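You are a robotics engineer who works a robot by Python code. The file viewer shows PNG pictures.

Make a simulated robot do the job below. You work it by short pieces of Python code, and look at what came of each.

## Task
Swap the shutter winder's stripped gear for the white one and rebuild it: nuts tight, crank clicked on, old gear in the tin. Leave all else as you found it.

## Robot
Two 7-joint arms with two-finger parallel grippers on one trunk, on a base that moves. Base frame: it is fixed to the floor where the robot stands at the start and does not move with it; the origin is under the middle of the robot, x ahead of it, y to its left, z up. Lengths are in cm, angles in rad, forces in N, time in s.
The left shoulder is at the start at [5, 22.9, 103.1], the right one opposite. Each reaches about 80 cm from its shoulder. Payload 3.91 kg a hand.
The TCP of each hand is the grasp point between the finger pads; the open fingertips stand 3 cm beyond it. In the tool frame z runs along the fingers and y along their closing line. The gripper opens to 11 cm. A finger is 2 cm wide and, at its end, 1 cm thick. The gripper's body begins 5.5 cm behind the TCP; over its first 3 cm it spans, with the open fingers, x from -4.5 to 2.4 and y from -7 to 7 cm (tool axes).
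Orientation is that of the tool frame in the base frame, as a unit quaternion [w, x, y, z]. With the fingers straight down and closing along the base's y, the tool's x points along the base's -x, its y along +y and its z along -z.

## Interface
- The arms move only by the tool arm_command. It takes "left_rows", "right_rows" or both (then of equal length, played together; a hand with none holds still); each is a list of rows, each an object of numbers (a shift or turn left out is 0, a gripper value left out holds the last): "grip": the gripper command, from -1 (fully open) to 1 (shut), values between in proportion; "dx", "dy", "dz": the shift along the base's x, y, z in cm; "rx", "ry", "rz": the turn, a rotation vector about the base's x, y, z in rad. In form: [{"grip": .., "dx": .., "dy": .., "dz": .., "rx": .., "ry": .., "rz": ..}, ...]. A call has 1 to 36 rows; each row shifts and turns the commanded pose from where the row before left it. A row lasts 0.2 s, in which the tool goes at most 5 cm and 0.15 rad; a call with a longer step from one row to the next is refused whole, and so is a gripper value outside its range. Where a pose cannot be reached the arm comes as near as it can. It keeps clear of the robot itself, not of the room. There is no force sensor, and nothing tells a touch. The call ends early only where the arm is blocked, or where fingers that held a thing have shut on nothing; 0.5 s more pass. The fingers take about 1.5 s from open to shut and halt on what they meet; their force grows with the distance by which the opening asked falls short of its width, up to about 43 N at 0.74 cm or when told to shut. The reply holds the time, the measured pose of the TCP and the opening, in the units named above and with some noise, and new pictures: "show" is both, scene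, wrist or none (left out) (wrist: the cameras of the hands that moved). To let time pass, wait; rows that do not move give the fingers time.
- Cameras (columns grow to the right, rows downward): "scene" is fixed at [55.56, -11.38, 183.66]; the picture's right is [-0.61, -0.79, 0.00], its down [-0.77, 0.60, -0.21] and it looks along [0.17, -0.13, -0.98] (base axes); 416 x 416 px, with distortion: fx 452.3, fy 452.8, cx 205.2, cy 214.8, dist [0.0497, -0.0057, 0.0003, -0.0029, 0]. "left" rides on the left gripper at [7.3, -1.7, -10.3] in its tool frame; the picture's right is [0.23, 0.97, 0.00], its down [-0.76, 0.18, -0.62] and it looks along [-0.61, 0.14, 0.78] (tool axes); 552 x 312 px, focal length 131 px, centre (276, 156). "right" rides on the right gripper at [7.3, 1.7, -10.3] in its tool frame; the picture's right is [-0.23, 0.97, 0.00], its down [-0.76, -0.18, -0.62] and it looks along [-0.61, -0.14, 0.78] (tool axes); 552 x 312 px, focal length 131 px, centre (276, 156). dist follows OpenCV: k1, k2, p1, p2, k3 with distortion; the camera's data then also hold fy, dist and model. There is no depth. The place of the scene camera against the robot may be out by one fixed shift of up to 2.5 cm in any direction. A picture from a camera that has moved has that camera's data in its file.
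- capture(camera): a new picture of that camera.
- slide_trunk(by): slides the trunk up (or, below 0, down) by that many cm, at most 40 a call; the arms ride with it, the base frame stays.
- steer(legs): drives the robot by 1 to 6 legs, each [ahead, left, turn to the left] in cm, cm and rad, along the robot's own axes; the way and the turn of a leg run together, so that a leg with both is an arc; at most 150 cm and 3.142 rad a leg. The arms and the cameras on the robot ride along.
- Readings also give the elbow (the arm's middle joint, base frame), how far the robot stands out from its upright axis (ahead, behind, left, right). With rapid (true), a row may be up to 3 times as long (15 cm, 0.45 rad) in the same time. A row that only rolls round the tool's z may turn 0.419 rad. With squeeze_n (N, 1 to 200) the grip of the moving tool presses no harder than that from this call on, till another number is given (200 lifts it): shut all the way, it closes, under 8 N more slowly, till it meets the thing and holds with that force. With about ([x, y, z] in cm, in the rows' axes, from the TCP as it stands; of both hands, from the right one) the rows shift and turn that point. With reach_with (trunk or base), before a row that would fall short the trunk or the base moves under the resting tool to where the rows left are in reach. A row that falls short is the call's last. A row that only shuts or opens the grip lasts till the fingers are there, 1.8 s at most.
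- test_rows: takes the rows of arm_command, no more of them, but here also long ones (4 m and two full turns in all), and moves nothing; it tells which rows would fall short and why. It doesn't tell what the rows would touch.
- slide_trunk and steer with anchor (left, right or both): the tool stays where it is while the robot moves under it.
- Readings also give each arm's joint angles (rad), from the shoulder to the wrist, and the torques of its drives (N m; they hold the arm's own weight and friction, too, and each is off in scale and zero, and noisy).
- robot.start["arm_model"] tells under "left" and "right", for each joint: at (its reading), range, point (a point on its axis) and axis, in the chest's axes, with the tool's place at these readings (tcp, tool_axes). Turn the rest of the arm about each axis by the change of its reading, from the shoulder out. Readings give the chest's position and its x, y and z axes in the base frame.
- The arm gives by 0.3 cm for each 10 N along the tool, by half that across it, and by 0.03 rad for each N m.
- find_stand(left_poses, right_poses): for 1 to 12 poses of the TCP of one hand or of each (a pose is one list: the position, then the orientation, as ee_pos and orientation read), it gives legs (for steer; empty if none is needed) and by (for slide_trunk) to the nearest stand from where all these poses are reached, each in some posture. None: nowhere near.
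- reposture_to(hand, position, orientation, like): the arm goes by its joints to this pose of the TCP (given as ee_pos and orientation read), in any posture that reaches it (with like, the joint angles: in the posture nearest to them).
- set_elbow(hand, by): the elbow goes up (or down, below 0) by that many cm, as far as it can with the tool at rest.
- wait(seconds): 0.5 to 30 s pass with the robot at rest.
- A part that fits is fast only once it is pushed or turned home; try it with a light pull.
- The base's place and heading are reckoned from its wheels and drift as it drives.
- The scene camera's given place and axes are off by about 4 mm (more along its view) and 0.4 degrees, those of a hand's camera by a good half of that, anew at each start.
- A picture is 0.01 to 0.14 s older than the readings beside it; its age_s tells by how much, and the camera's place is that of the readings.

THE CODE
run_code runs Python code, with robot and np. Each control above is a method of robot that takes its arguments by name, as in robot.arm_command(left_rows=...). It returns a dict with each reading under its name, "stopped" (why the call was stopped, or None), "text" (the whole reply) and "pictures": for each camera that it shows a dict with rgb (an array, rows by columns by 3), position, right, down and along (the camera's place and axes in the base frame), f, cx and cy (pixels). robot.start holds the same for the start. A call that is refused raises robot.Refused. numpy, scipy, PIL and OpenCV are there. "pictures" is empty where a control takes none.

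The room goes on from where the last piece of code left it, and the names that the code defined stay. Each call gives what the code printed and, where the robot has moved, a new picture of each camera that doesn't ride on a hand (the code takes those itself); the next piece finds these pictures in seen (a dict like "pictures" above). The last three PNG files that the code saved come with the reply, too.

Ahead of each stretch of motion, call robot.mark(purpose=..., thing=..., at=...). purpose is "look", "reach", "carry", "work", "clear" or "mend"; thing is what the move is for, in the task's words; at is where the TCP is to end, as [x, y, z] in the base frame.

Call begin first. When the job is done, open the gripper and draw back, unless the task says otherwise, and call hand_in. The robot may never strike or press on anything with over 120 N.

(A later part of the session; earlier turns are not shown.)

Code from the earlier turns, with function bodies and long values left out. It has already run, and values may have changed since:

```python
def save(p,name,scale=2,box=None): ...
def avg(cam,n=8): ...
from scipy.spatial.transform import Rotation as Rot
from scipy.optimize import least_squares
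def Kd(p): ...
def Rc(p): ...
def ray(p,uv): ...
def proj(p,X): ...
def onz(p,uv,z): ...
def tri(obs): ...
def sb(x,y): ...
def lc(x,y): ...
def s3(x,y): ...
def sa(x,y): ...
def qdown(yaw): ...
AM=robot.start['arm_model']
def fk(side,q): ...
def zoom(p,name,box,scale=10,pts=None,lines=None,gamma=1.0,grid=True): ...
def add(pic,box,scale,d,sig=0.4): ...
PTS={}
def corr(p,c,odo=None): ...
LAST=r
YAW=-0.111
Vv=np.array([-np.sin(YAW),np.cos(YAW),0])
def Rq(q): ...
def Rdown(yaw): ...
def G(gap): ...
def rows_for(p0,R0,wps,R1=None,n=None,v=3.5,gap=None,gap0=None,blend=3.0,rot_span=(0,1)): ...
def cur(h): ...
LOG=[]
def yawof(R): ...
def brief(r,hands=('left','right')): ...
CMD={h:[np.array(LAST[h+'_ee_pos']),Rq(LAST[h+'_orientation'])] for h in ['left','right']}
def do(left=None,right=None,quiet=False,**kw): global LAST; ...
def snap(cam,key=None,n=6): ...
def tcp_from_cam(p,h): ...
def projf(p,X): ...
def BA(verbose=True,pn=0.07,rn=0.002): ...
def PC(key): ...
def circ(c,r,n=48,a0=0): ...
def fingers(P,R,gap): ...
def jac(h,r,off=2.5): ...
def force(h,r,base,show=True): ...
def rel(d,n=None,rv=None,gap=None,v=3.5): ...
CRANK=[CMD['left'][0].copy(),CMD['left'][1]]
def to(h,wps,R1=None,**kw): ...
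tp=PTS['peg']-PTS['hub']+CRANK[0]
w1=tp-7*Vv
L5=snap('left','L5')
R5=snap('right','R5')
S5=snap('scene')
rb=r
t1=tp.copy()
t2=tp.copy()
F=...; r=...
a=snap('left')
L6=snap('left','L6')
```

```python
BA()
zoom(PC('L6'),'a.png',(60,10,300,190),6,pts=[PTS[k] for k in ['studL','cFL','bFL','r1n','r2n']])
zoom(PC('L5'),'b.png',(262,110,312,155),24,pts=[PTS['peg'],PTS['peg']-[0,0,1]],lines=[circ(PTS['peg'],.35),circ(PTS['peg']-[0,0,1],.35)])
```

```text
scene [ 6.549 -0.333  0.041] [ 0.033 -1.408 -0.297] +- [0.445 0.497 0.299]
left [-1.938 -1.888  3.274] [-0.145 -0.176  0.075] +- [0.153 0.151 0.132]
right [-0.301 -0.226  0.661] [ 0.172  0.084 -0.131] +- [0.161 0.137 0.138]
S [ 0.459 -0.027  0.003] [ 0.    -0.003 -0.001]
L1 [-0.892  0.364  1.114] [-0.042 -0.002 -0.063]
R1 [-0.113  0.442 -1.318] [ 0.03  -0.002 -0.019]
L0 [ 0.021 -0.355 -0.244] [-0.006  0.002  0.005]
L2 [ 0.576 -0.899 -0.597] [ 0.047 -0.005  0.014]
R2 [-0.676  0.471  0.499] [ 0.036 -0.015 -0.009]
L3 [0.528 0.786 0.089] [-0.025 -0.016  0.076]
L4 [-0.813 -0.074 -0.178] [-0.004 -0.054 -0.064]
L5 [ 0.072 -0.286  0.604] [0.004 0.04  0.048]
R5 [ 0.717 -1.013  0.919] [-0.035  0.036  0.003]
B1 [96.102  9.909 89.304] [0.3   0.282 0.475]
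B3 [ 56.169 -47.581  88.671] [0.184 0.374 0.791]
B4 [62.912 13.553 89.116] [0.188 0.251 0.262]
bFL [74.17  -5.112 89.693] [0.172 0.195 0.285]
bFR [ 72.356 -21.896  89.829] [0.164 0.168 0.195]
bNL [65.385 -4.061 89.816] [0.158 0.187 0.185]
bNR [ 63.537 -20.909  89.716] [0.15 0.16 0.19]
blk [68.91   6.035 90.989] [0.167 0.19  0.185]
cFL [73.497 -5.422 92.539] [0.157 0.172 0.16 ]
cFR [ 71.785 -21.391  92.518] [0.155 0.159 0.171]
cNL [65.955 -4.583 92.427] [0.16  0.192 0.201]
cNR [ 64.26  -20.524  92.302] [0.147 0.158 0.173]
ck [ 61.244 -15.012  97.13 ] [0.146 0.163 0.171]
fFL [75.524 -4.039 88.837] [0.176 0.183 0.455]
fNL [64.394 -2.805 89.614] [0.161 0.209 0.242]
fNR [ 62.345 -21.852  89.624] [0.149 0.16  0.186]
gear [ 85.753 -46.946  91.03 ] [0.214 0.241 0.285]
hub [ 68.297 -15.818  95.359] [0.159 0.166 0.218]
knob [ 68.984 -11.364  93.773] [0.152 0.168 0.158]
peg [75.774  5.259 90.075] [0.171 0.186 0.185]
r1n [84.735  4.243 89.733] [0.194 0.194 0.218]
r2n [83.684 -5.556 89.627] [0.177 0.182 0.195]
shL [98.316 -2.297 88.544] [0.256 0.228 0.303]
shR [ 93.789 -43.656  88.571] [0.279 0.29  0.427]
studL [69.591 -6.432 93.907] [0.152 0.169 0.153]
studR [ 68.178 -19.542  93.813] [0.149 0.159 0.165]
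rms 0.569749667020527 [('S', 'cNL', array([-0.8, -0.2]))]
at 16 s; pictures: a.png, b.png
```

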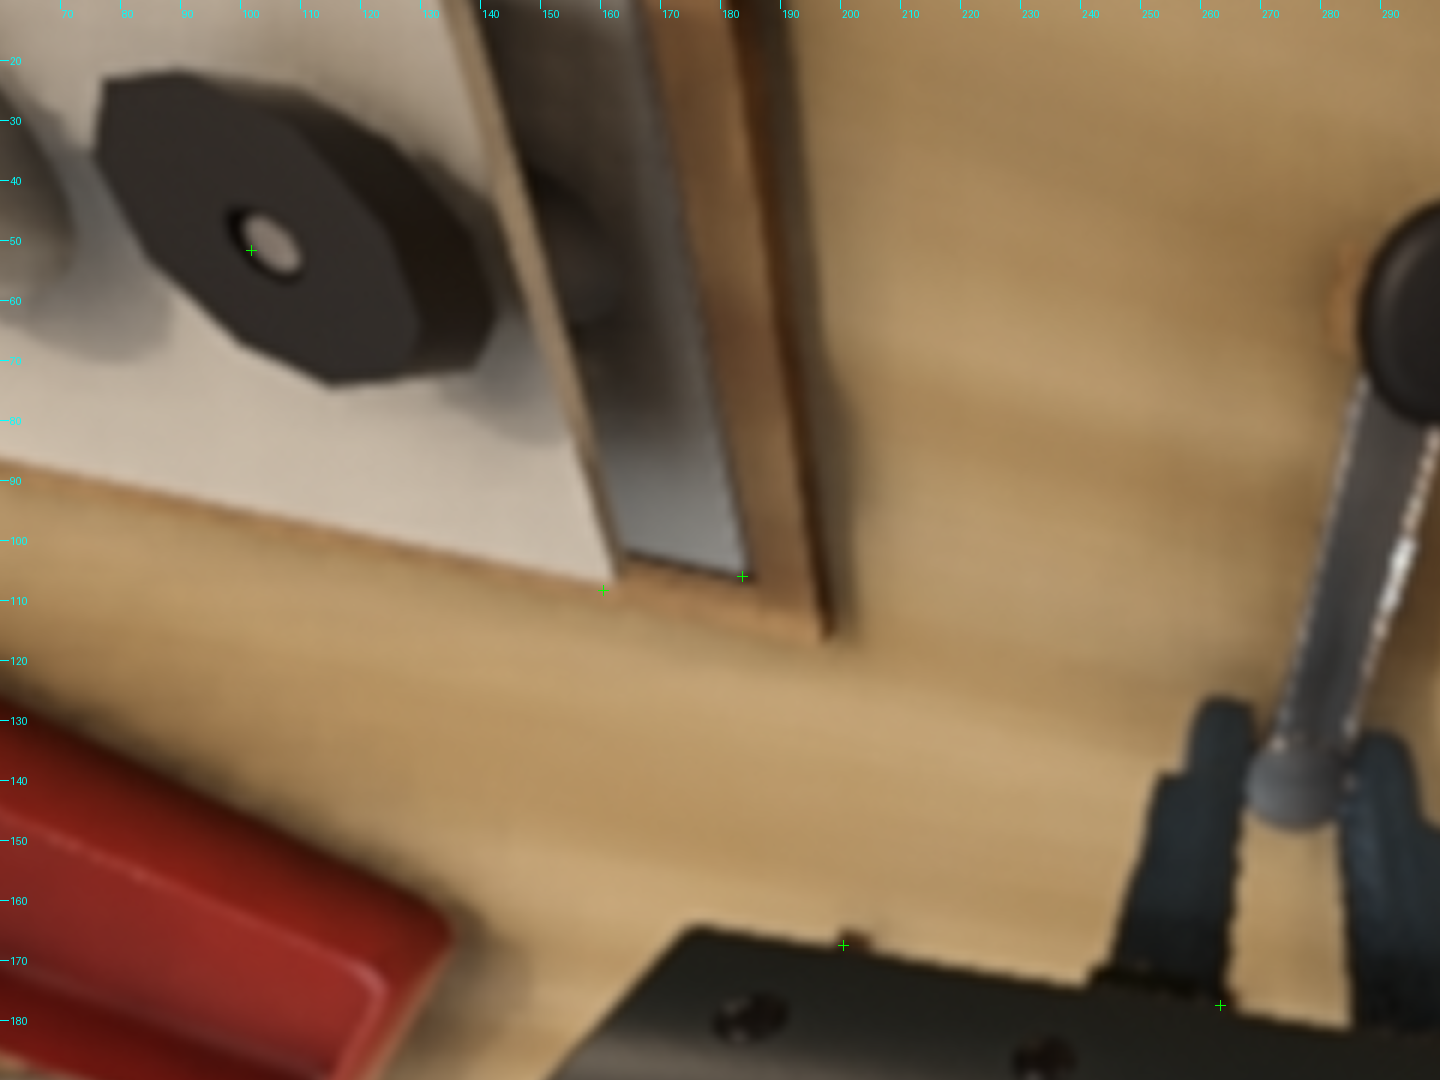

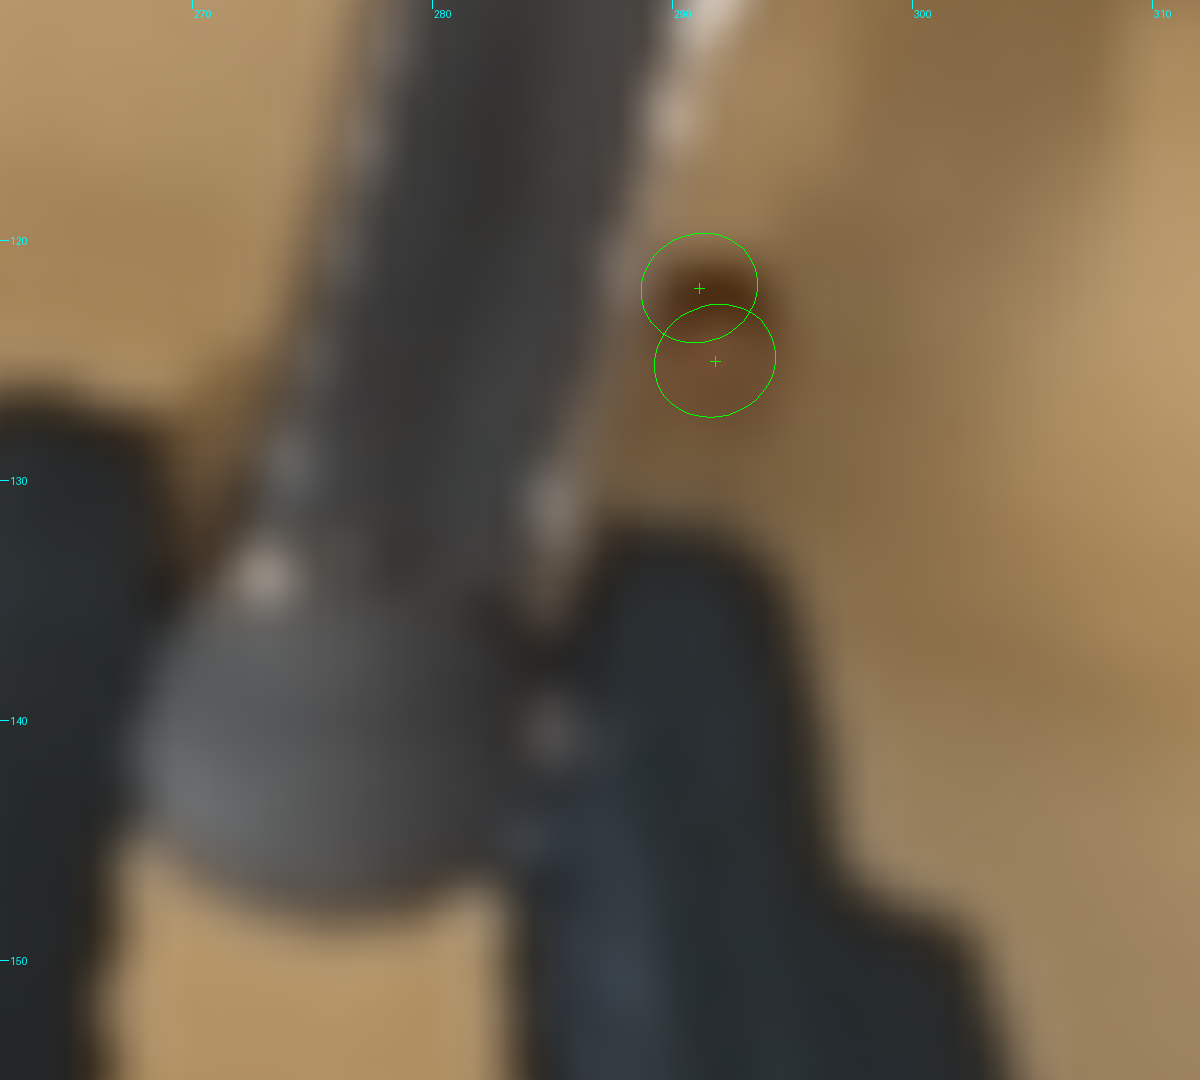

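```python
add('L6',(60,10),6,dict(studL=(272,243),cFL=(613,584),bFL=(745,573),fFLt=(822,641),r2n=(852,946)))
BA(False)
def camX(p,X): return Rc(p)@(np.array(X)-p['position'])
def worX(p,c): return Rc(p).T@c+p['position']
for k in ['hub','peg','studL']: print(k,PTS[k])
hb=onz(PC('L3'),(200+458/6,20+728/6),PTS['hub'][2]);print('hub in L3',hb)
for X in [PTS['hub'],hb]:
    c=camX(PC('L3'),X-[0,0,2.6])
    print('L5',worX(PC('L5'),c)+2.2*Vv-PTS['peg'],'L6',worX(PC('L6'),c)-PTS['peg'])
vs=[(105,80),(180,72),(285,122),(375,215),(418,305),(412,365),(330,387),(240,345),(150,258),(97,152)]
V=np.array([onz(PC('L6'),(60+x/6,10+y/6),PTS['studL'][2]+0.06) for x,y in vs]);c=V.mean(0);print(c,np.linalg.norm(V-c,axis=1),np.arctan2(*(V-c)[:,1::-1].T)%(np.pi/5))
def fkw(h,r):
    C=np.array(r['chest axes']).T;p,R,_=fk(h,r[h+'_joint angles']);return C@p
for x in LOG: print(fkw('left',x)+[26.22,-10.22,118.15],x['left_ee_pos'],x['chest position'])
```

```text
scene [6.691 0.046 0.919] [ 0.058 -1.409 -0.4  ] +- [0.445 0.498 0.29 ]
left [-3.107 -2.452  3.973] [-0.136 -0.162  0.077] +- [0.15  0.147 0.132]
right [-0.248 -0.646  1.37 ] [ 0.161  0.079 -0.129] +- [0.156 0.135 0.137]
S [0.466 0.004 0.075] [ 0.    -0.003 -0.001]
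L1 [-0.621 -0.066  0.814] [-0.02   0.005 -0.059]
R1 [-0.087  0.268 -1.364] [ 0.028  0.002 -0.023]
L0 [ 0.    -0.343 -0.26 ] [-0.005  0.001  0.005]
L2 [ 0.46  -0.959 -0.575] [ 0.052 -0.016  0.016]
R2 [-0.695  0.502  0.594] [ 0.035 -0.018 -0.007]
L3 [0.363 0.739 0.13 ] [-0.02  -0.033  0.08 ]
L4 [-0.924 -0.124 -0.163] [ 0.    -0.066 -0.062]
L5 [ 0.196 -0.508  0.403] [0.035 0.016 0.058]
R5 [ 0.722 -0.969  1.052] [-0.034  0.034  0.005]
L6 [-0.211  0.677  0.508] [-0.074  0.06  -0.015]
rms 0.577113396371361 [('S', 'cNL', array([-0.8, -0.2])), ('S', 'fNR', array([0.6, 0.1]))]
hub [ 68.287 -15.797  95.329]
peg [75.755  5.318 90.022]
studL [69.575 -6.389 93.855]
hub in L3 [ 68.313 -15.796  95.329]
L5 [-0.016 -0.019  2.415] L6 [-0.002 -0.062  0.004]
L5 [ 0.01  -0.018  2.415] L6 [ 0.024 -0.06   0.004]
[69.523 -6.362 93.915] [1.295 1.237 1.268 1.299 1.334 1.351 1.371 1.384 1.347 1.295] [0.565 0.585 0.567 0.573 0.62  0.085 0.503 0.539 0.554 0.524]
[ 68.286 -15.666 100.784] [68.33, -15.66, 100.8] [26.21, -10.23, 118.23]
[ 68.308 -15.739  97.106] [68.48, -15.76, 97.21] [26.21, -10.21, 118.23]
[ 68.302 -15.697  97.043] [68.49, -15.75, 97.19] [26.21, -10.21, 118.23]
[ 68.289 -15.751  97.695] [68.39, -15.68, 97.87] [26.22, -10.21, 118.23]
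[ 68.335 -15.756 100.476] [68.52, -15.78, 100.43] [26.22, -10.21, 118.23]
[75.642  3.215 96.844] [75.75, 3.29, 96.74] [26.31, -10.15, 117.95]
[75.936  5.338 94.544] [76.03, 5.21, 94.35] [26.16, -10.28, 118.07]
at 16 s; pictures: none, as the robot has not moved
```

```python
r=do(rel([-0.03,0.12,0],n=2));F=force('left',r,rb);print(fkw('left',r)+[26.22,-10.22,118.15])
```

```text
t 17.0 stopped None
left [75.84, 5.44, 94.03] yaw -0.116 z [0.002 0.002] gap 1.87 
   q [1.524, 0.805, -1.66, 1.728, 1.515, -1.454, 0.927] tq [19.26, 1.21, 7.29, 0.9, -0.11, 0.05, -0.17] elb [58.94, 30.13, 116.48]
cmd [array([75.921,  5.508, 94.15 ])] chest [26.24, -10.22, 117.98]
  force by hand (x,y,z,Tz): [-0.66 -0.21  1.05 -0.08]
[75.793  5.408 94.319]
at 17 s; pictures: scene
```

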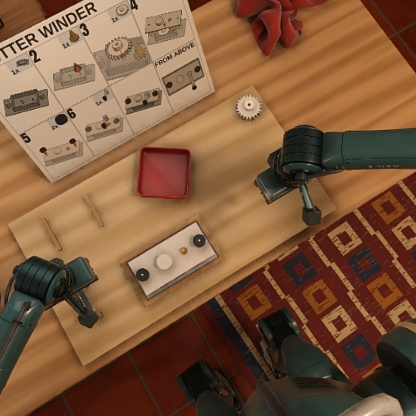

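```python
rb2=r
r=do(rel([0,0,-0.6],n=3));F=force('left',r,[rb,rb2]);print(fkw('left',r)+[26.22,-10.22,118.15])
if F[2]>-2.5:
    r=do(rel([0,0,-0.15],n=1));F=force('left',r,[rb,rb2])
a=snap('left');zoom(a,'a.png',(160,20,360,180),6)
```

```text
t 17.9 stopped None
left [75.92, 5.58, 93.67] yaw -0.118 z [-0.004  0.002] gap 1.87 
   q [1.513, 0.803, -1.662, 1.717, 1.515, -1.45, 0.92] tq [17.79, 0.36, 6.12, 0.5, -0.19, 0.08, -0.09] elb [59.26, 30.09, 116.65]
cmd [array([75.921,  5.508, 93.55 ])] chest [26.22, -10.22, 118.0]
  force by hand (x,y,z,Tz): [ 0.19 -0.4  -3.53  0.02]
[75.814  5.536 93.783]
at 18 s; pictures: scene, a.png
```

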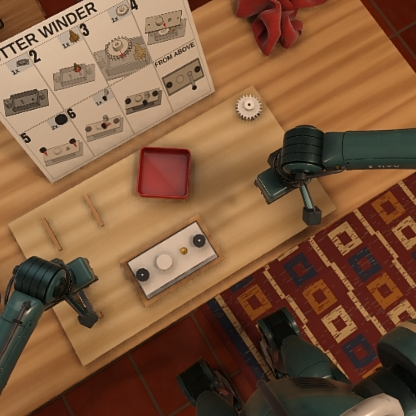

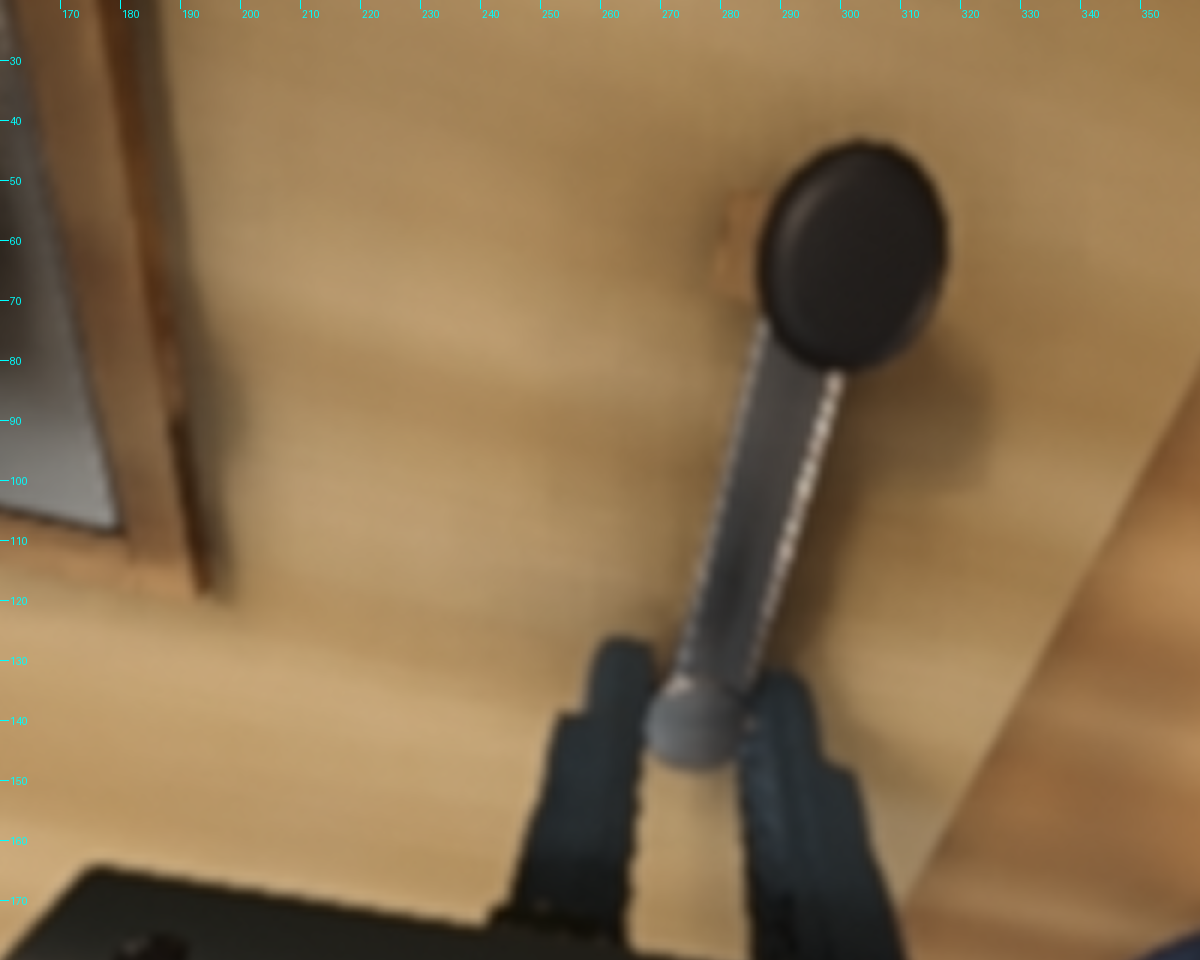

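```python
CRANKREST=[CMD['left'][0].copy(),CMD['left'][1]];Lrest=a
from scipy.ndimage import map_coordinates,gaussian_filter
from scipy.spatial import ConvexHull
def gray(p): return np.asarray(p['rgb'],float).mean(2)
def nutpts(c,ang,R=1.32,h=1.0):
    t=circ(c,R,10,ang)[:-1];return np.r_[t,t-[0,0,h]]
def dark_edge(p,c,n=72,rmax=2.0):
    g=gray(p);u0=projf(p,np.array(c)-[0,0,.5])[0];out=[]
    H=projf(p,nutpts(c,0));eq=ConvexHull(H).equations
    for t in np.linspace(0,2*np.pi,n,endpoint=False):
        d=np.array([np.cos(t),np.sin(t)]);k=eq[:,:2]@d;s0=np.min((-(eq[:,:2]@u0+eq[:,2])/k)[k>1e-6])
        s=np.linspace(s0-4,s0+4,81);v=map_coordinates(g,[(u0[1]+s*d[1]),(u0[0]+s*d[0])],order=3)
        gv=np.gradient(v);i=np.argmax(gv)
        if 3<i<77 and v[-1]-v[0]>40: out.append(u0+s[i]*d)
    return np.array(out)
def fitnut(ps,c,free_h=True):
    E=[dark_edge(p,c) for p in ps];best=None
    def res(x):
        o=[]
        for j,(p,e) in enumerate(zip(ps,E)):
            eq=ConvexHull(projf(p,nutpts(np.array(c)+[x[3+2*j],x[4+2*j],0],x[0],x[1],x[2]))).equations
            o.append((e@eq[:,:2].T+eq[:,2]).max(1))
        return np.r_[np.concatenate(o),(x[2]-1)*2]
    for a0 in np.arange(0,.62,.1):
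        s=least_squares(res,np.r_[a0,1.32,1,np.zeros(2*len(ps))],loss='soft_l1',f_scale=.2)
        if best is None or s.cost<best.cost: best=s
    best.x[0]%=np.pi/5;return best.x,np.sqrt(np.mean(best.fun**2))
for k in ['L3','L4','R5']: print('R',k,fitnut([PC(k)],PTS['studR']+[0,0,.06]))
for k in ['L3','L4','L5','L6']: print('L',k,fitnut([PC(k)],PTS['studL']+[0,0,.06]))
```

```text
R L3 (array([0.568, 1.347, 0.937, 0.033, 0.058]), np.float64(0.7471006986623011))
R L4 (array([0.52 , 1.299, 1.006, 0.003, 0.011]), np.float64(0.15013751555651336))
R R5 (array([0.534, 1.318, 1.08 , 0.048, 0.019]), np.float64(0.123368784403487))
L L3 (array([0.497, 1.271, 1.082, 0.035, 0.023]), np.float64(0.10012851270973466))
L L4 (array([0.526, 1.253, 1.091, 0.026, 0.036]), np.float64(0.08623338950983092))
L L5 (array([ 0.52 ,  1.324,  1.061,  0.001, -0.003]), np.float64(0.3899123004355837))
L L6 (array([ 0.515,  1.324,  1.098,  0.002, -0.009]), np.float64(0.15445272339280222))
at 18 s; pictures: none, as the robot has not moved
```

```python
sR=PTS['studR'].copy();sL=PTS['studL'].copy()
def turn_to(h,dyaw):
    "rotation vector (about z) that brings the commanded yaw to YAW+dyaw, unwrapped"
    d=YAW+dyaw-UY[h];return np.array([0,0,d])
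UY={h:yawof(CMD[h][1]) for h in CMD};print(UY)
for k in (8,7):
    rr=to('right',[[sR[0],sR[1],102],[sR[0],sR[1],98.3]],turn_to('right',-k*np.pi/5),n=17,gap=3.6)
    t=robot.test_rows(right_rows=rr)['text'];print(k,t,max(abs(w['rz']) for w in rr))
```

```text
{'left': np.float64(-0.11100000000000003), 'right': np.float64(-0.11100000000000006)}
8 right hand would fall short: row 9, 10, 11, 12, 13, 14, 15, 16, 17 (row 9: joint 1, 2 at its end (1 is at the shoulder); short by 0.6 cm and 0.122 rad; another posture of the arm reaches the last pose; with reach_with the robot looks for a place from which the rows are in reach) 0.39423907809754294
7 right hand would fall short: row 9, 10, 11, 12, 13, 14, 15, 16, 17 (row 9: joint 1, 2 at its end (1 is at the shoulder); short by 0.6 cm and 0.105 rad; another posture of the arm reaches the last pose; with reach_with the robot looks for a place from which the rows are in reach) 0.3449591933353501
at 18 s; pictures: scene
```

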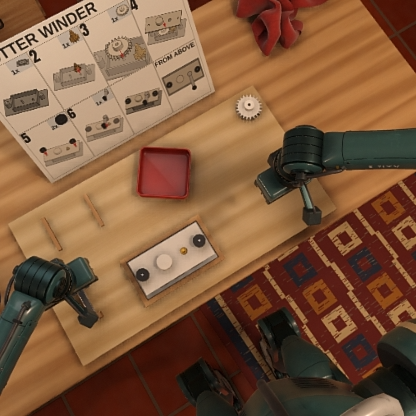

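```python
CH=np.array([26.22,-10.22,118.1]);CA=np.array(LAST['chest axes']).T
def FK(h,q):
    p,R,pts=fk(h,q);return CA@p+CH,CA@R,[CA@x+CH for x in pts]
def ik(h,P,R,q0,ez=None):
    lo,hi=np.array(AM[h]['range']).T
    def res(q):
        p,Rm,pts=FK(h,q)
        return np.r_[p-P,30*Rot.from_matrix(Rm@R.as_matrix().T).as_rotvec(),0.01*(q-q0),[] if ez is None else [.1*(pts[3][2]-ez)]]
    s=least_squares(res,np.clip(q0,lo+.01,hi-.01),bounds=(lo,hi));return s.x,np.abs(s.fun[:6]).max()
qn=np.array(LAST['right_joint angles'])
for ez in [112,118,124,130]:
    q,e=ik('right',np.array([sR[0],sR[1],104]),Rdown(YAW-7*np.pi/5),np.array([1.6,.5,-1.6,1.7,-1.5,1.5,2.3]),ez)
    print(ez,q,e)
    path=np.array([np.r_[FK('right',qn+(q-qn)*t)[0],FK('right',qn+(q-qn)*t)[1][:,2]] for t in np.linspace(0,1,11)])
    if ez in(118,124): print(path)
```

```text
112 [ 1.337  0.325 -1.134  1.743 -1.741  1.957  2.588] 3.5514748901732673e-06
118 [ 1.556  0.39  -1.399  1.743 -1.556  1.737  2.605] 1.5455430002475623e-06
[[ 65.376 -37.124 103.025  -0.002  -0.     -1.   ]
 [ 64.702 -46.849 105.896   0.068  -0.023  -0.997]
 [ 62.172 -53.599 106.34    0.108   0.022  -0.994]
 [ 59.92  -56.702 104.338   0.133   0.124  -0.983]
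 [ 59.399 -56.071 101.077   0.142   0.259  -0.955]
 [ 60.869 -52.156  98.176   0.121   0.392  -0.912]
 [ 63.53  -45.833  96.847   0.061   0.485  -0.872]
 [ 66.141 -38.257  97.401  -0.023   0.504  -0.863]
 [ 67.768 -30.667  99.302  -0.092   0.427  -0.9  ]
 [ 68.251 -24.168 101.683  -0.096   0.252  -0.963]
 [ 68.171 -19.527 104.      0.      0.     -1.   ]]
124 [ 1.78   0.398 -1.666  1.743 -1.383  1.525  2.584] 9.460501707051345e-07
[[ 65.376 -37.124 103.025  -0.002  -0.     -1.   ]
 [ 64.719 -46.954 106.013   0.077  -0.008  -0.997]
 [ 62.262 -53.535 106.436   0.133   0.056  -0.99 ]
 [ 60.334 -56.158 104.365   0.176   0.179  -0.968]
 [ 60.368 -54.779 101.224   0.197   0.332  -0.922]
 [ 62.346 -49.982  98.777   0.175   0.477  -0.861]
 [ 65.106 -42.86   98.106   0.102   0.574  -0.813]
 [ 67.254 -34.845  99.13   -0.002   0.585  -0.811]
 [ 68.092 -27.472 100.922  -0.088   0.49   -0.867]
 [ 68.022 -22.084 102.563  -0.097   0.287  -0.953]
 [ 68.171 -19.527 104.      0.      0.     -1.   ]]
130 [ 2.006  0.348 -1.939  1.743 -1.192  1.311  2.521] 1.8668119992071297e-06
at 18 s; pictures: none, as the robot has not moved
```

```python
robot.mark(purpose='clear',thing='crank',at=[70,4.5,102])
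p=CMD['left'][0]
r=do([{'grip':G(3.6)}]+to('left',[[p[0],p[1],99.5],[70,4.5,102]],blend=2.5,v=3))
q,e=ik('right',np.array([sR[0],sR[1],105]),Rdown(YAW-7*np.pi/5),np.array([1.6,.5,-1.6,1.7,-1.5,1.5,2.3]),124)
robot.mark(purpose='reach',thing='right nut',at=[float(sR[0]),float(sR[1]),95.9])
try:
    r=robot.reposture_to(hand='right',position=[float(sR[0]),float(sR[1]),105.],orientation=[float(x) for x in qdown(YAW-7*np.pi/5)],like=[float(x) for x in q])
    LAST=r;LOG.append(r);print(r['text'])
    CMD['right']=[np.array([sR[0],sR[1],105.]),Rdown(YAW-7*np.pi/5)];UY['right']=YAW-7*np.pi/5
except robot.Refused as ex: print('refused',ex)
L7=snap('left','L7');R7=snap('right','R7')
save(L7,'a.png',2.5);save(R7,'b.png',2.5)
```

```text
t 20.0 stopped None
left [69.87, 4.57, 101.92] yaw -0.116 z [ 0.006 -0.   ] gap 3.55 
   q [1.656, 0.878, -1.583, 1.979, 1.639, -1.595, 1.101] tq [16.66, 0.11, 6.57, -0.76, -0.07, -0.08, -0.26] elb [57.44, 31.98, 119.86]
cmd [array([ 70. ,   4.5, 102. ])] chest [26.45, -10.19, 118.09]
refused it found no way there; nothing moved
at 20 s; pictures: scene, a.png, b.png
```

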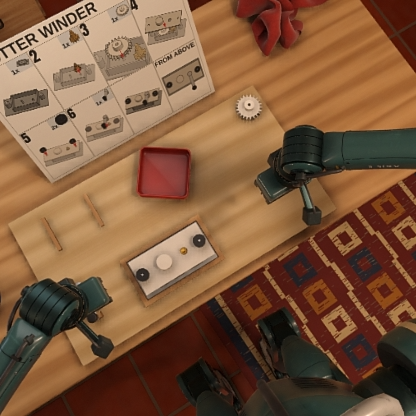

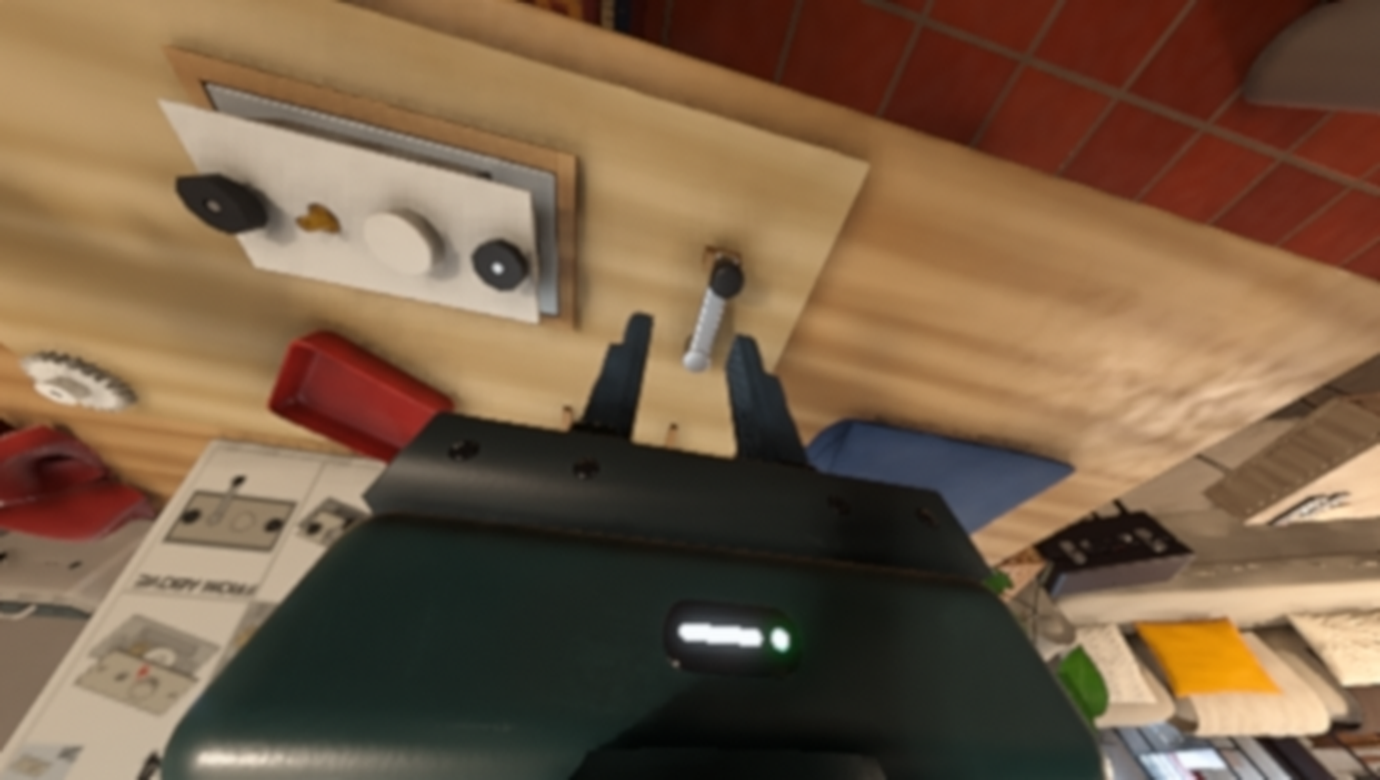

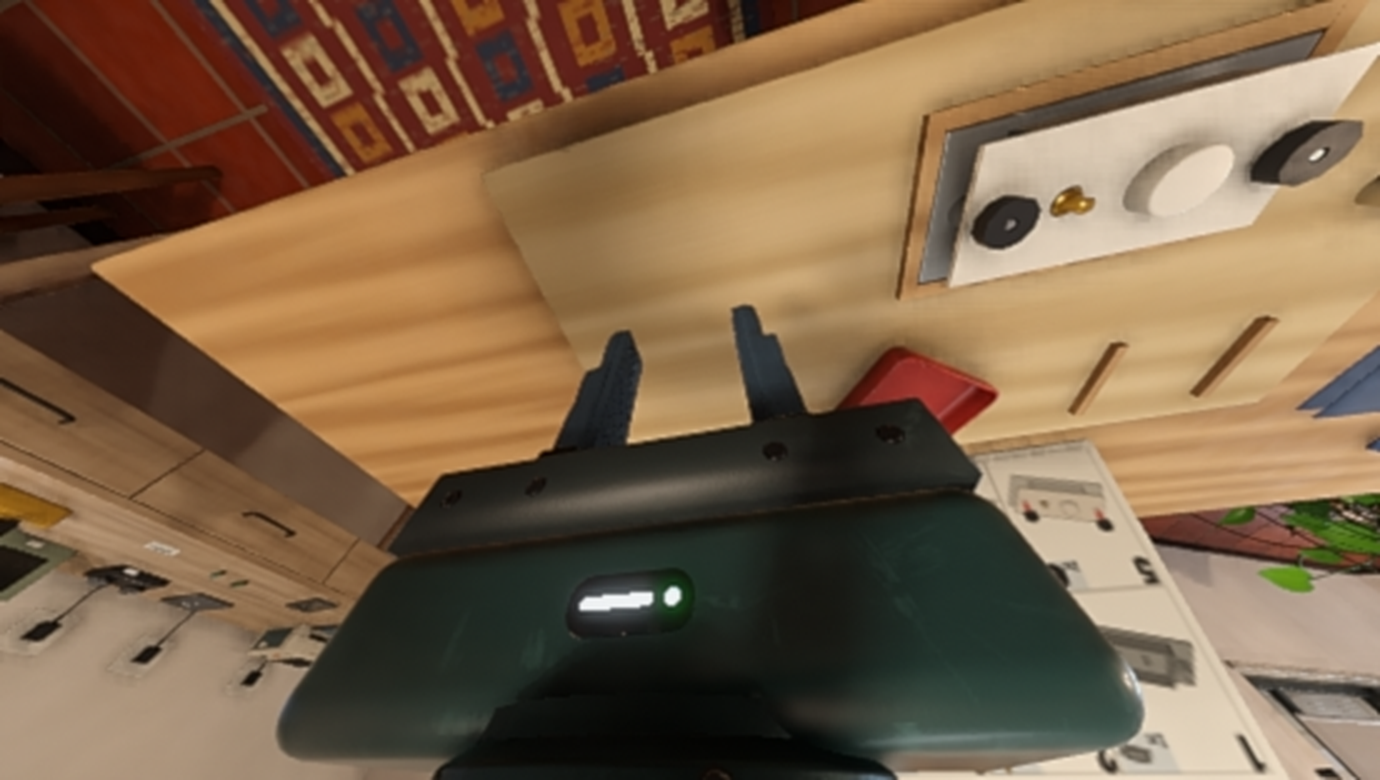

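```python
qn=np.array(LAST['right_joint angles'])
def metrics(h,q0,q1):
    P=np.array([FK(h,q0+(q1-q0)*t)[0] for t in np.linspace(0,1,21)]);a,b=P[0],P[-1]
    t=np.clip((P-a)@(b-a)/((b-a)@(b-a)),0,1);return np.linalg.norm(P-a-t[:,None]*(b-a),axis=1).max(),min(a[2],b[2])-P[:,2].min()
for P in [[sR[0],sR[1],105],[sR[0],sR[1],110],[68,-26,108],[72,-24,108],[68,-32,108]]:
  for ez in [110,116,122,128]:
    q,e=ik('right',np.array(P),Rdown(YAW-7*np.pi/5),np.array([1.6,.5,-1.6,1.7,-1.5,1.5,2.3]),ez)
    print(np.round(P,1),ez,q,round(e,3),np.round(metrics('right',qn,q),1))
```

```text
[ 68.2 -19.5 105. ] 110 [ 1.323  0.305 -1.083  1.738 -1.755  2.007  2.585] 0.015 [21.6  7.4]
[ 68.2 -19.5 105. ] 116 [ 1.48   0.366 -1.276  1.737 -1.613  1.843  2.605] 0.0 [20.9  6.1]
[ 68.2 -19.5 105. ] 122 [ 1.702  0.399 -1.543  1.737 -1.438  1.629  2.595] 0.0 [20.   4.8]
[ 68.2 -19.5 105. ] 128 [ 1.929  0.377 -1.815  1.738 -1.257  1.416  2.547] 0.0 [19.2  3.7]
[ 68.2 -19.5 110. ] 110 [ 1.481  0.308 -1.112  1.694 -1.608  2.007  2.61 ] 0.06 [21.2  3.9]
[ 68.2 -19.5 110. ] 116 [ 1.484  0.308 -1.114  1.693 -1.605  2.007  2.61 ] 0.004 [21.2  3.9]
[ 68.2 -19.5 110. ] 122 [ 1.69   0.374 -1.371  1.693 -1.428  1.797  2.598] 0.0 [20.3  2.5]
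[ 68.2 -19.5 110. ] 128 [ 1.919  0.386 -1.653  1.693 -1.245  1.583  2.546] 0.0 [19.6  1.4]
[ 68 -26 108] 110 [ 1.403  0.495 -1.073  1.797 -1.63   2.007  2.503] 0.041 [21.2  3.6]
[ 68 -26 108] 116 [ 1.466  0.521 -1.153  1.796 -1.581  1.947  2.505] 0.0 [21.   3.2]
[ 68 -26 108] 122 [ 1.707  0.577 -1.457  1.796 -1.416  1.728  2.489] 0.0 [20.4  2.3]
[ 68 -26 108] 128 [ 1.958  0.568 -1.769  1.796 -1.251  1.516  2.438] 0.0 [19.7  1.7]
[ 72 -24 108] 110 [ 1.416  0.375 -1.076  1.601 -1.715  2.007  2.409] 0.043 [23.   5.4]
[ 72 -24 108] 116 [ 1.471  0.399 -1.152  1.6   -1.658  1.952  2.416] 0.0 [22.8  5. ]
[ 72 -24 108] 122 [ 1.699  0.455 -1.464  1.6   -1.449  1.73   2.412] 0.0 [21.8  4. ]
[ 72 -24 108] 128 [ 1.936  0.444 -1.782  1.6   -1.244  1.516  2.364] 0.0 [20.8  3.3]
[ 68 -32 108] 110 [ 1.383  0.656 -1.04   1.826 -1.617  2.007  2.372] 0.041 [21.7  2.2]
[ 68 -32 108] 116 [ 1.453  0.684 -1.132  1.825 -1.569  1.946  2.373] 0.0 [21.6  2. ]
[ 68 -32 108] 122 [ 1.725  0.74  -1.482  1.825 -1.41   1.727  2.355] 0.0 [21.1  1.6]
[ 68 -32 108] 128 [ 2.007  0.72  -1.841  1.825 -1.251  1.516  2.303] 0.0 [20.5  1.5]
at 20 s; pictures: none, as the robot has not moved
```

```python
for z,ez in [(105,128),(107,129),(109,131),(110,134)]:
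    q,e=ik('right',np.array([sR[0],sR[1],z]),Rdown(YAW-7*np.pi/5),np.array([1.6,.5,-1.6,1.7,-1.5,1.5,2.3]),ez)
    try:
        r=robot.reposture_to(hand='right',position=[float(sR[0]),float(sR[1]),float(z)],orientation=[float(x) for x in qdown(YAW-7*np.pi/5)],like=[float(x) for x in q])
        LAST=r;LOG.append(r);print(r['text'])
        CMD['right']=[np.array([sR[0],sR[1],float(z)]),Rdown(YAW-7*np.pi/5)];UY['right']=YAW-7*np.pi/5
        break
    except robot.Refused as ex: print('refused',z,ez,ex)
R7=snap('right','R7')
save(R7,'a.png',2.5);zoom(R7,'b.png',(220,70,340,180),11,pts=[PTS[k] for k in ['studL','studR','knob','cFL','cFR','cNL','cNR','bNR','bFR']])
```

```text
refused 105 128 it found no way there; nothing moved
refused 107 129 it found no way there; nothing moved
refused 109 131 it found no way there; nothing moved
refused 110 134 it found no way there; nothing moved
at 20 s; pictures: scene, a.png, b.png
```

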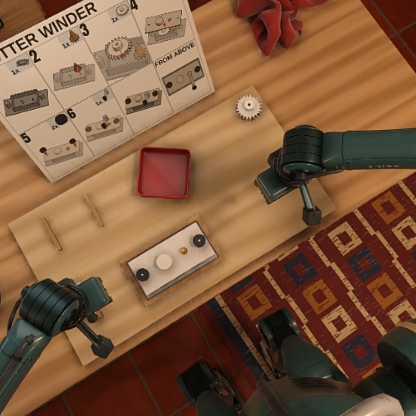

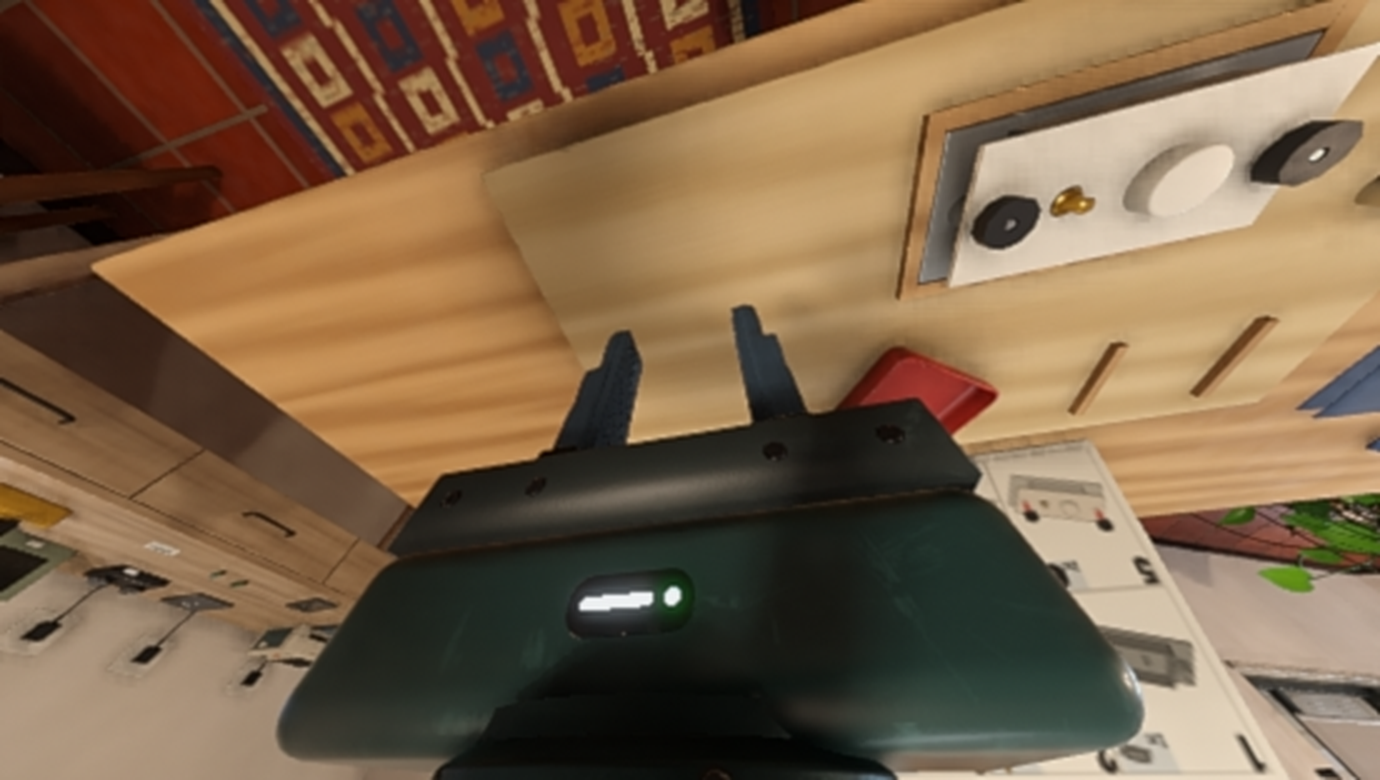

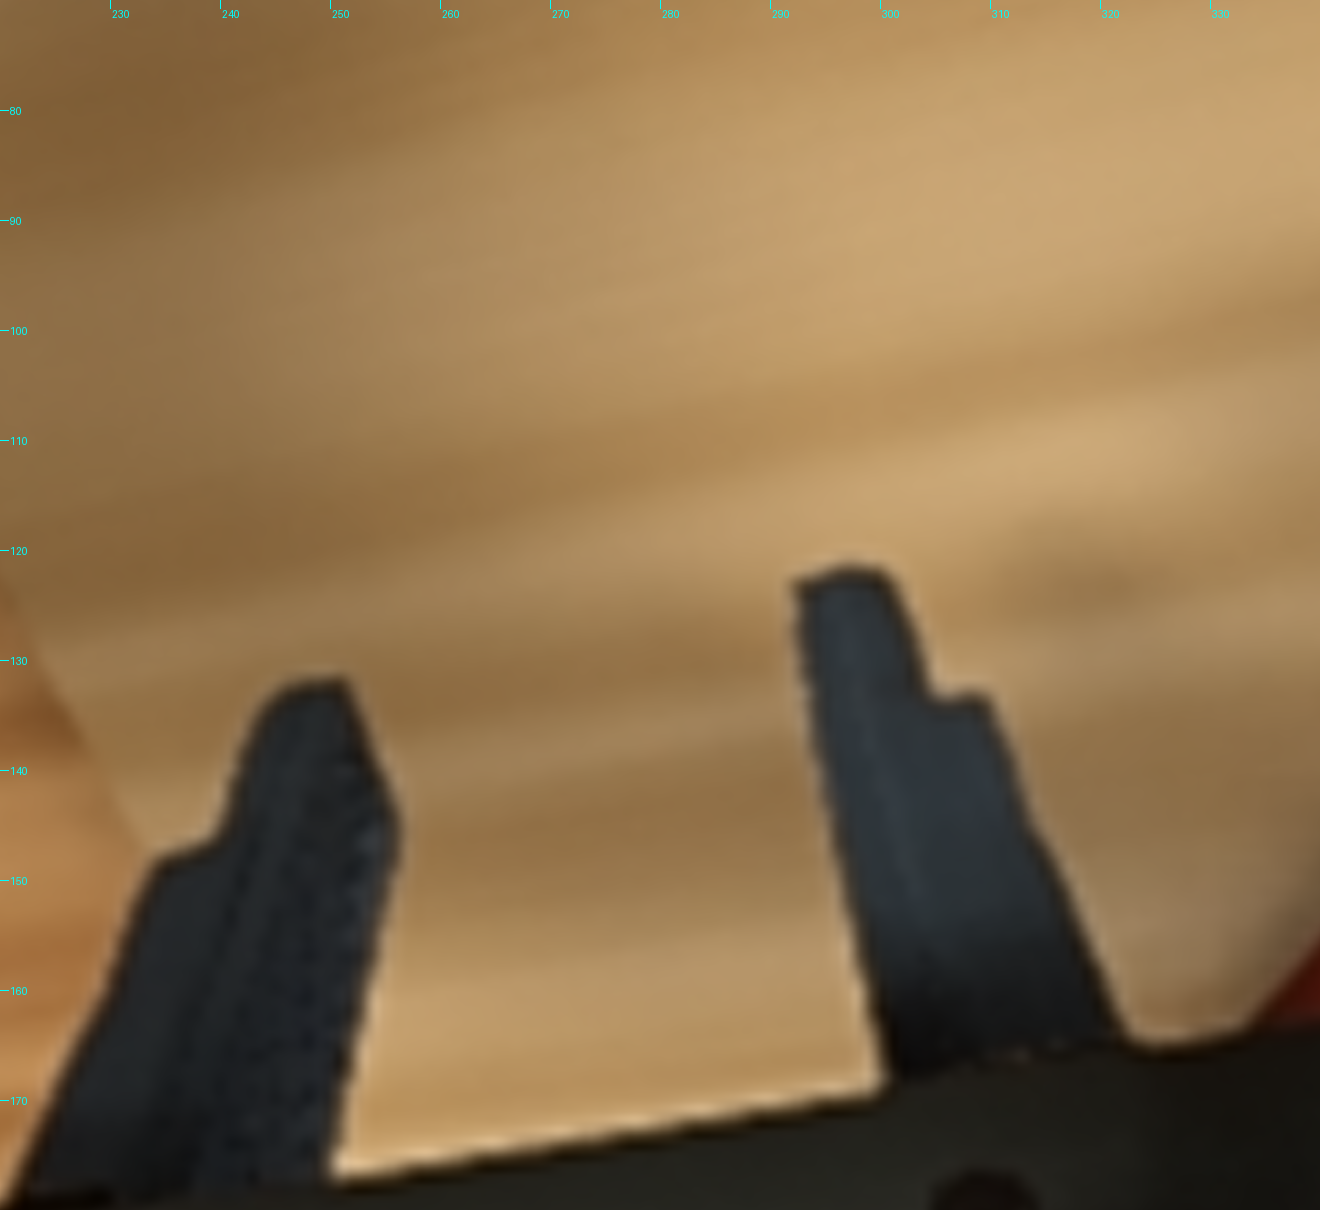

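```python
cands=[]
for P in [[sR[0],sR[1],106],[65,-20,106],[62,-21,106],[60,-24,107]]:
  for k in [7,4,0]:
    for ez in [126,133]:
        q,e=ik('right',np.array(P),Rdown(YAW-k*np.pi/5),np.array([1.6,.5,-1.6,1.7,-1.5,1.5,-1.8+k*.628]),ez)
        cands.append((P,k,q,metrics('right',qn,q)))
for P,k,q,m in cands:
    try:
        r=robot.reposture_to(hand='right',position=[float(x) for x in P],orientation=[float(x) for x in qdown(YAW-k*np.pi/5)],like=[float(x) for x in q])
        LAST=r;LOG.append(r);print(P,k,m);print(r['text'])
        CMD['right']=[np.array(P,float),Rdown(YAW-k*np.pi/5)];UY['right']=YAW-k*np.pi/5
        break
    except robot.Refused as ex: print('refused',P,k,np.round(m,1),ex)
```

```text
refused [np.float64(68.17124171786928), np.float64(-19.526781455221975), 106] 7 [19.6  3.5] it found no way there; nothing moved
refused [np.float64(68.17124171786928), np.float64(-19.526781455221975), 106] 7 [18.3  2.4] it found no way there; nothing moved
refused [np.float64(68.17124171786928), np.float64(-19.526781455221975), 106] 4 [19.5  3.5] it found no way there; nothing moved
refused [np.float64(68.17124171786928), np.float64(-19.526781455221975), 106] 4 [18.3  2.3] it found no way there; nothing moved
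refused [np.float64(68.17124171786928), np.float64(-19.526781455221975), 106] 0 [19.5  3.5] it found no way there; nothing moved
refused [np.float64(68.17124171786928), np.float64(-19.526781455221975), 106] 0 [18.3  2.3] it found no way there; nothing moved
refused [65, -20, 106] 7 [18.6  2.5] it found no way there; nothing moved
refused [65, -20, 106] 7 [17.5  1.2] it found no way there; nothing moved
refused [65, -20, 106] 4 [18.6  2.5] it found no way there; nothing moved
refused [65, -20, 106] 4 [17.5  1.2] it found no way there; nothing moved
refused [65, -20, 106] 0 [18.6  2.5] it found no way there; nothing moved
refused [65, -20, 106] 0 [17.5  1.2] it found no way there; nothing moved
refused [62, -21, 106] 7 [17.7  1.6] it found no way there; nothing moved
refused [62, -21, 106] 7 [16.8  0.3] it found no way there; nothing moved
refused [62, -21, 106] 4 [17.7  1.6] it found no way there; nothing moved
refused [62, -21, 106] 4 [16.8  0.3] it found no way there; nothing moved
refused [62, -21, 106] 0 [17.7  1.6] it found no way there; nothing moved
refused [62, -21, 106] 0 [16.8  0.3] it found no way there; nothing moved
[60, -24, 107] 7 (np.float64(17.392463011263402), np.float64(0.31891022340506936))
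t: 26.0
left_ee_pos: [69.87, 4.59, 101.93]
left_orientation: [0.002, 0.058, 0.998, 0.0]
left_finger_gap: 3.55
left_joint angles: [1.679, 0.878, -1.611, 1.977, 1.649, -1.578, 1.1]
left_joint torques: [17.41, 0.47, 5.96, -0.39, -0.13, 0.06, -0.17]
left_elbow: [57.61, 31.84, 120.03]
right_ee_pos: [60.03, -23.91, 106.91]
right_orientation: [-0.002, 0.776, -0.631, 0.0]
right_finger_gap: 4.51
right_joint angles: [1.861, 0.63, -1.609, 2.107, -1.302, 1.562, 2.721]
right_joint torques: [11.53, -0.15, 4.04, -1.75, 0.05, 0.08, -0.05]
right_elbow: [51.87, -52.65, 125.45]
trunk travel left (down, up): [-40.1, 10.2]
robot x, y, heading: [26.19, -9.78, -0.115]
stands out: [46.2, 29.5, 51.5, 45.3]
chest position: [26.36, -10.15, 118.21]
chest axes: [[0.9933, -0.1157, 0.0001], [0.1157, 0.9933, 0.0], [-0.0001, 0.0, 1.0]]
at 26 s; pictures: scene
```

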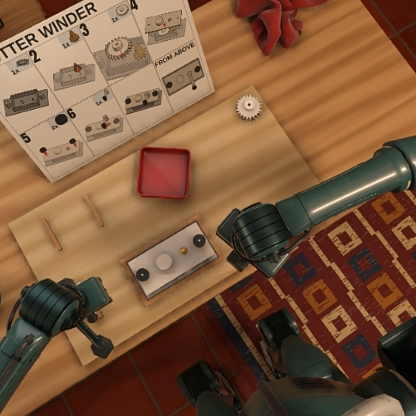

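```python
R7=snap('right','R7')
r=do(right=to('right',[[sR[0],sR[1],101],[sR[0],sR[1],98.0]],gap=3.6,v=3))
R8=snap('right','R8');L8=snap('left','L8')
KP=['studL','studR','knob','cFL','cFR','cNL','cNR','bNR','bFR','bNL','bFL','fNR']
zoom(R7,'a.png',(160,70,300,180),10,pts=[PTS[k] for k in KP])
zoom(R8,'b.png',(215,75,345,185),11,pts=[PTS[k] for k in KP])
zoom(L8,'c.png',(0,0,250,160),6,pts=[PTS[k] for k in KP])
```

```text
t 27.9 stopped None
right [68.09, -19.46, 98.12] yaw 1.776 z [0.003 0.003] gap 3.6 
   q [1.672, 0.394, -1.726, 1.759, -1.499, 1.436, 2.601] tq [14.89, 0.28, 4.42, -0.38, -0.05, -0.11, 0.02] elb [56.53, -47.06, 120.66]
cmd [array([ 68.171, -19.527,  98.   ])] chest [26.37, -10.15, 118.21]
at 28 s; pictures: scene, a.png, b.png, c.png
```

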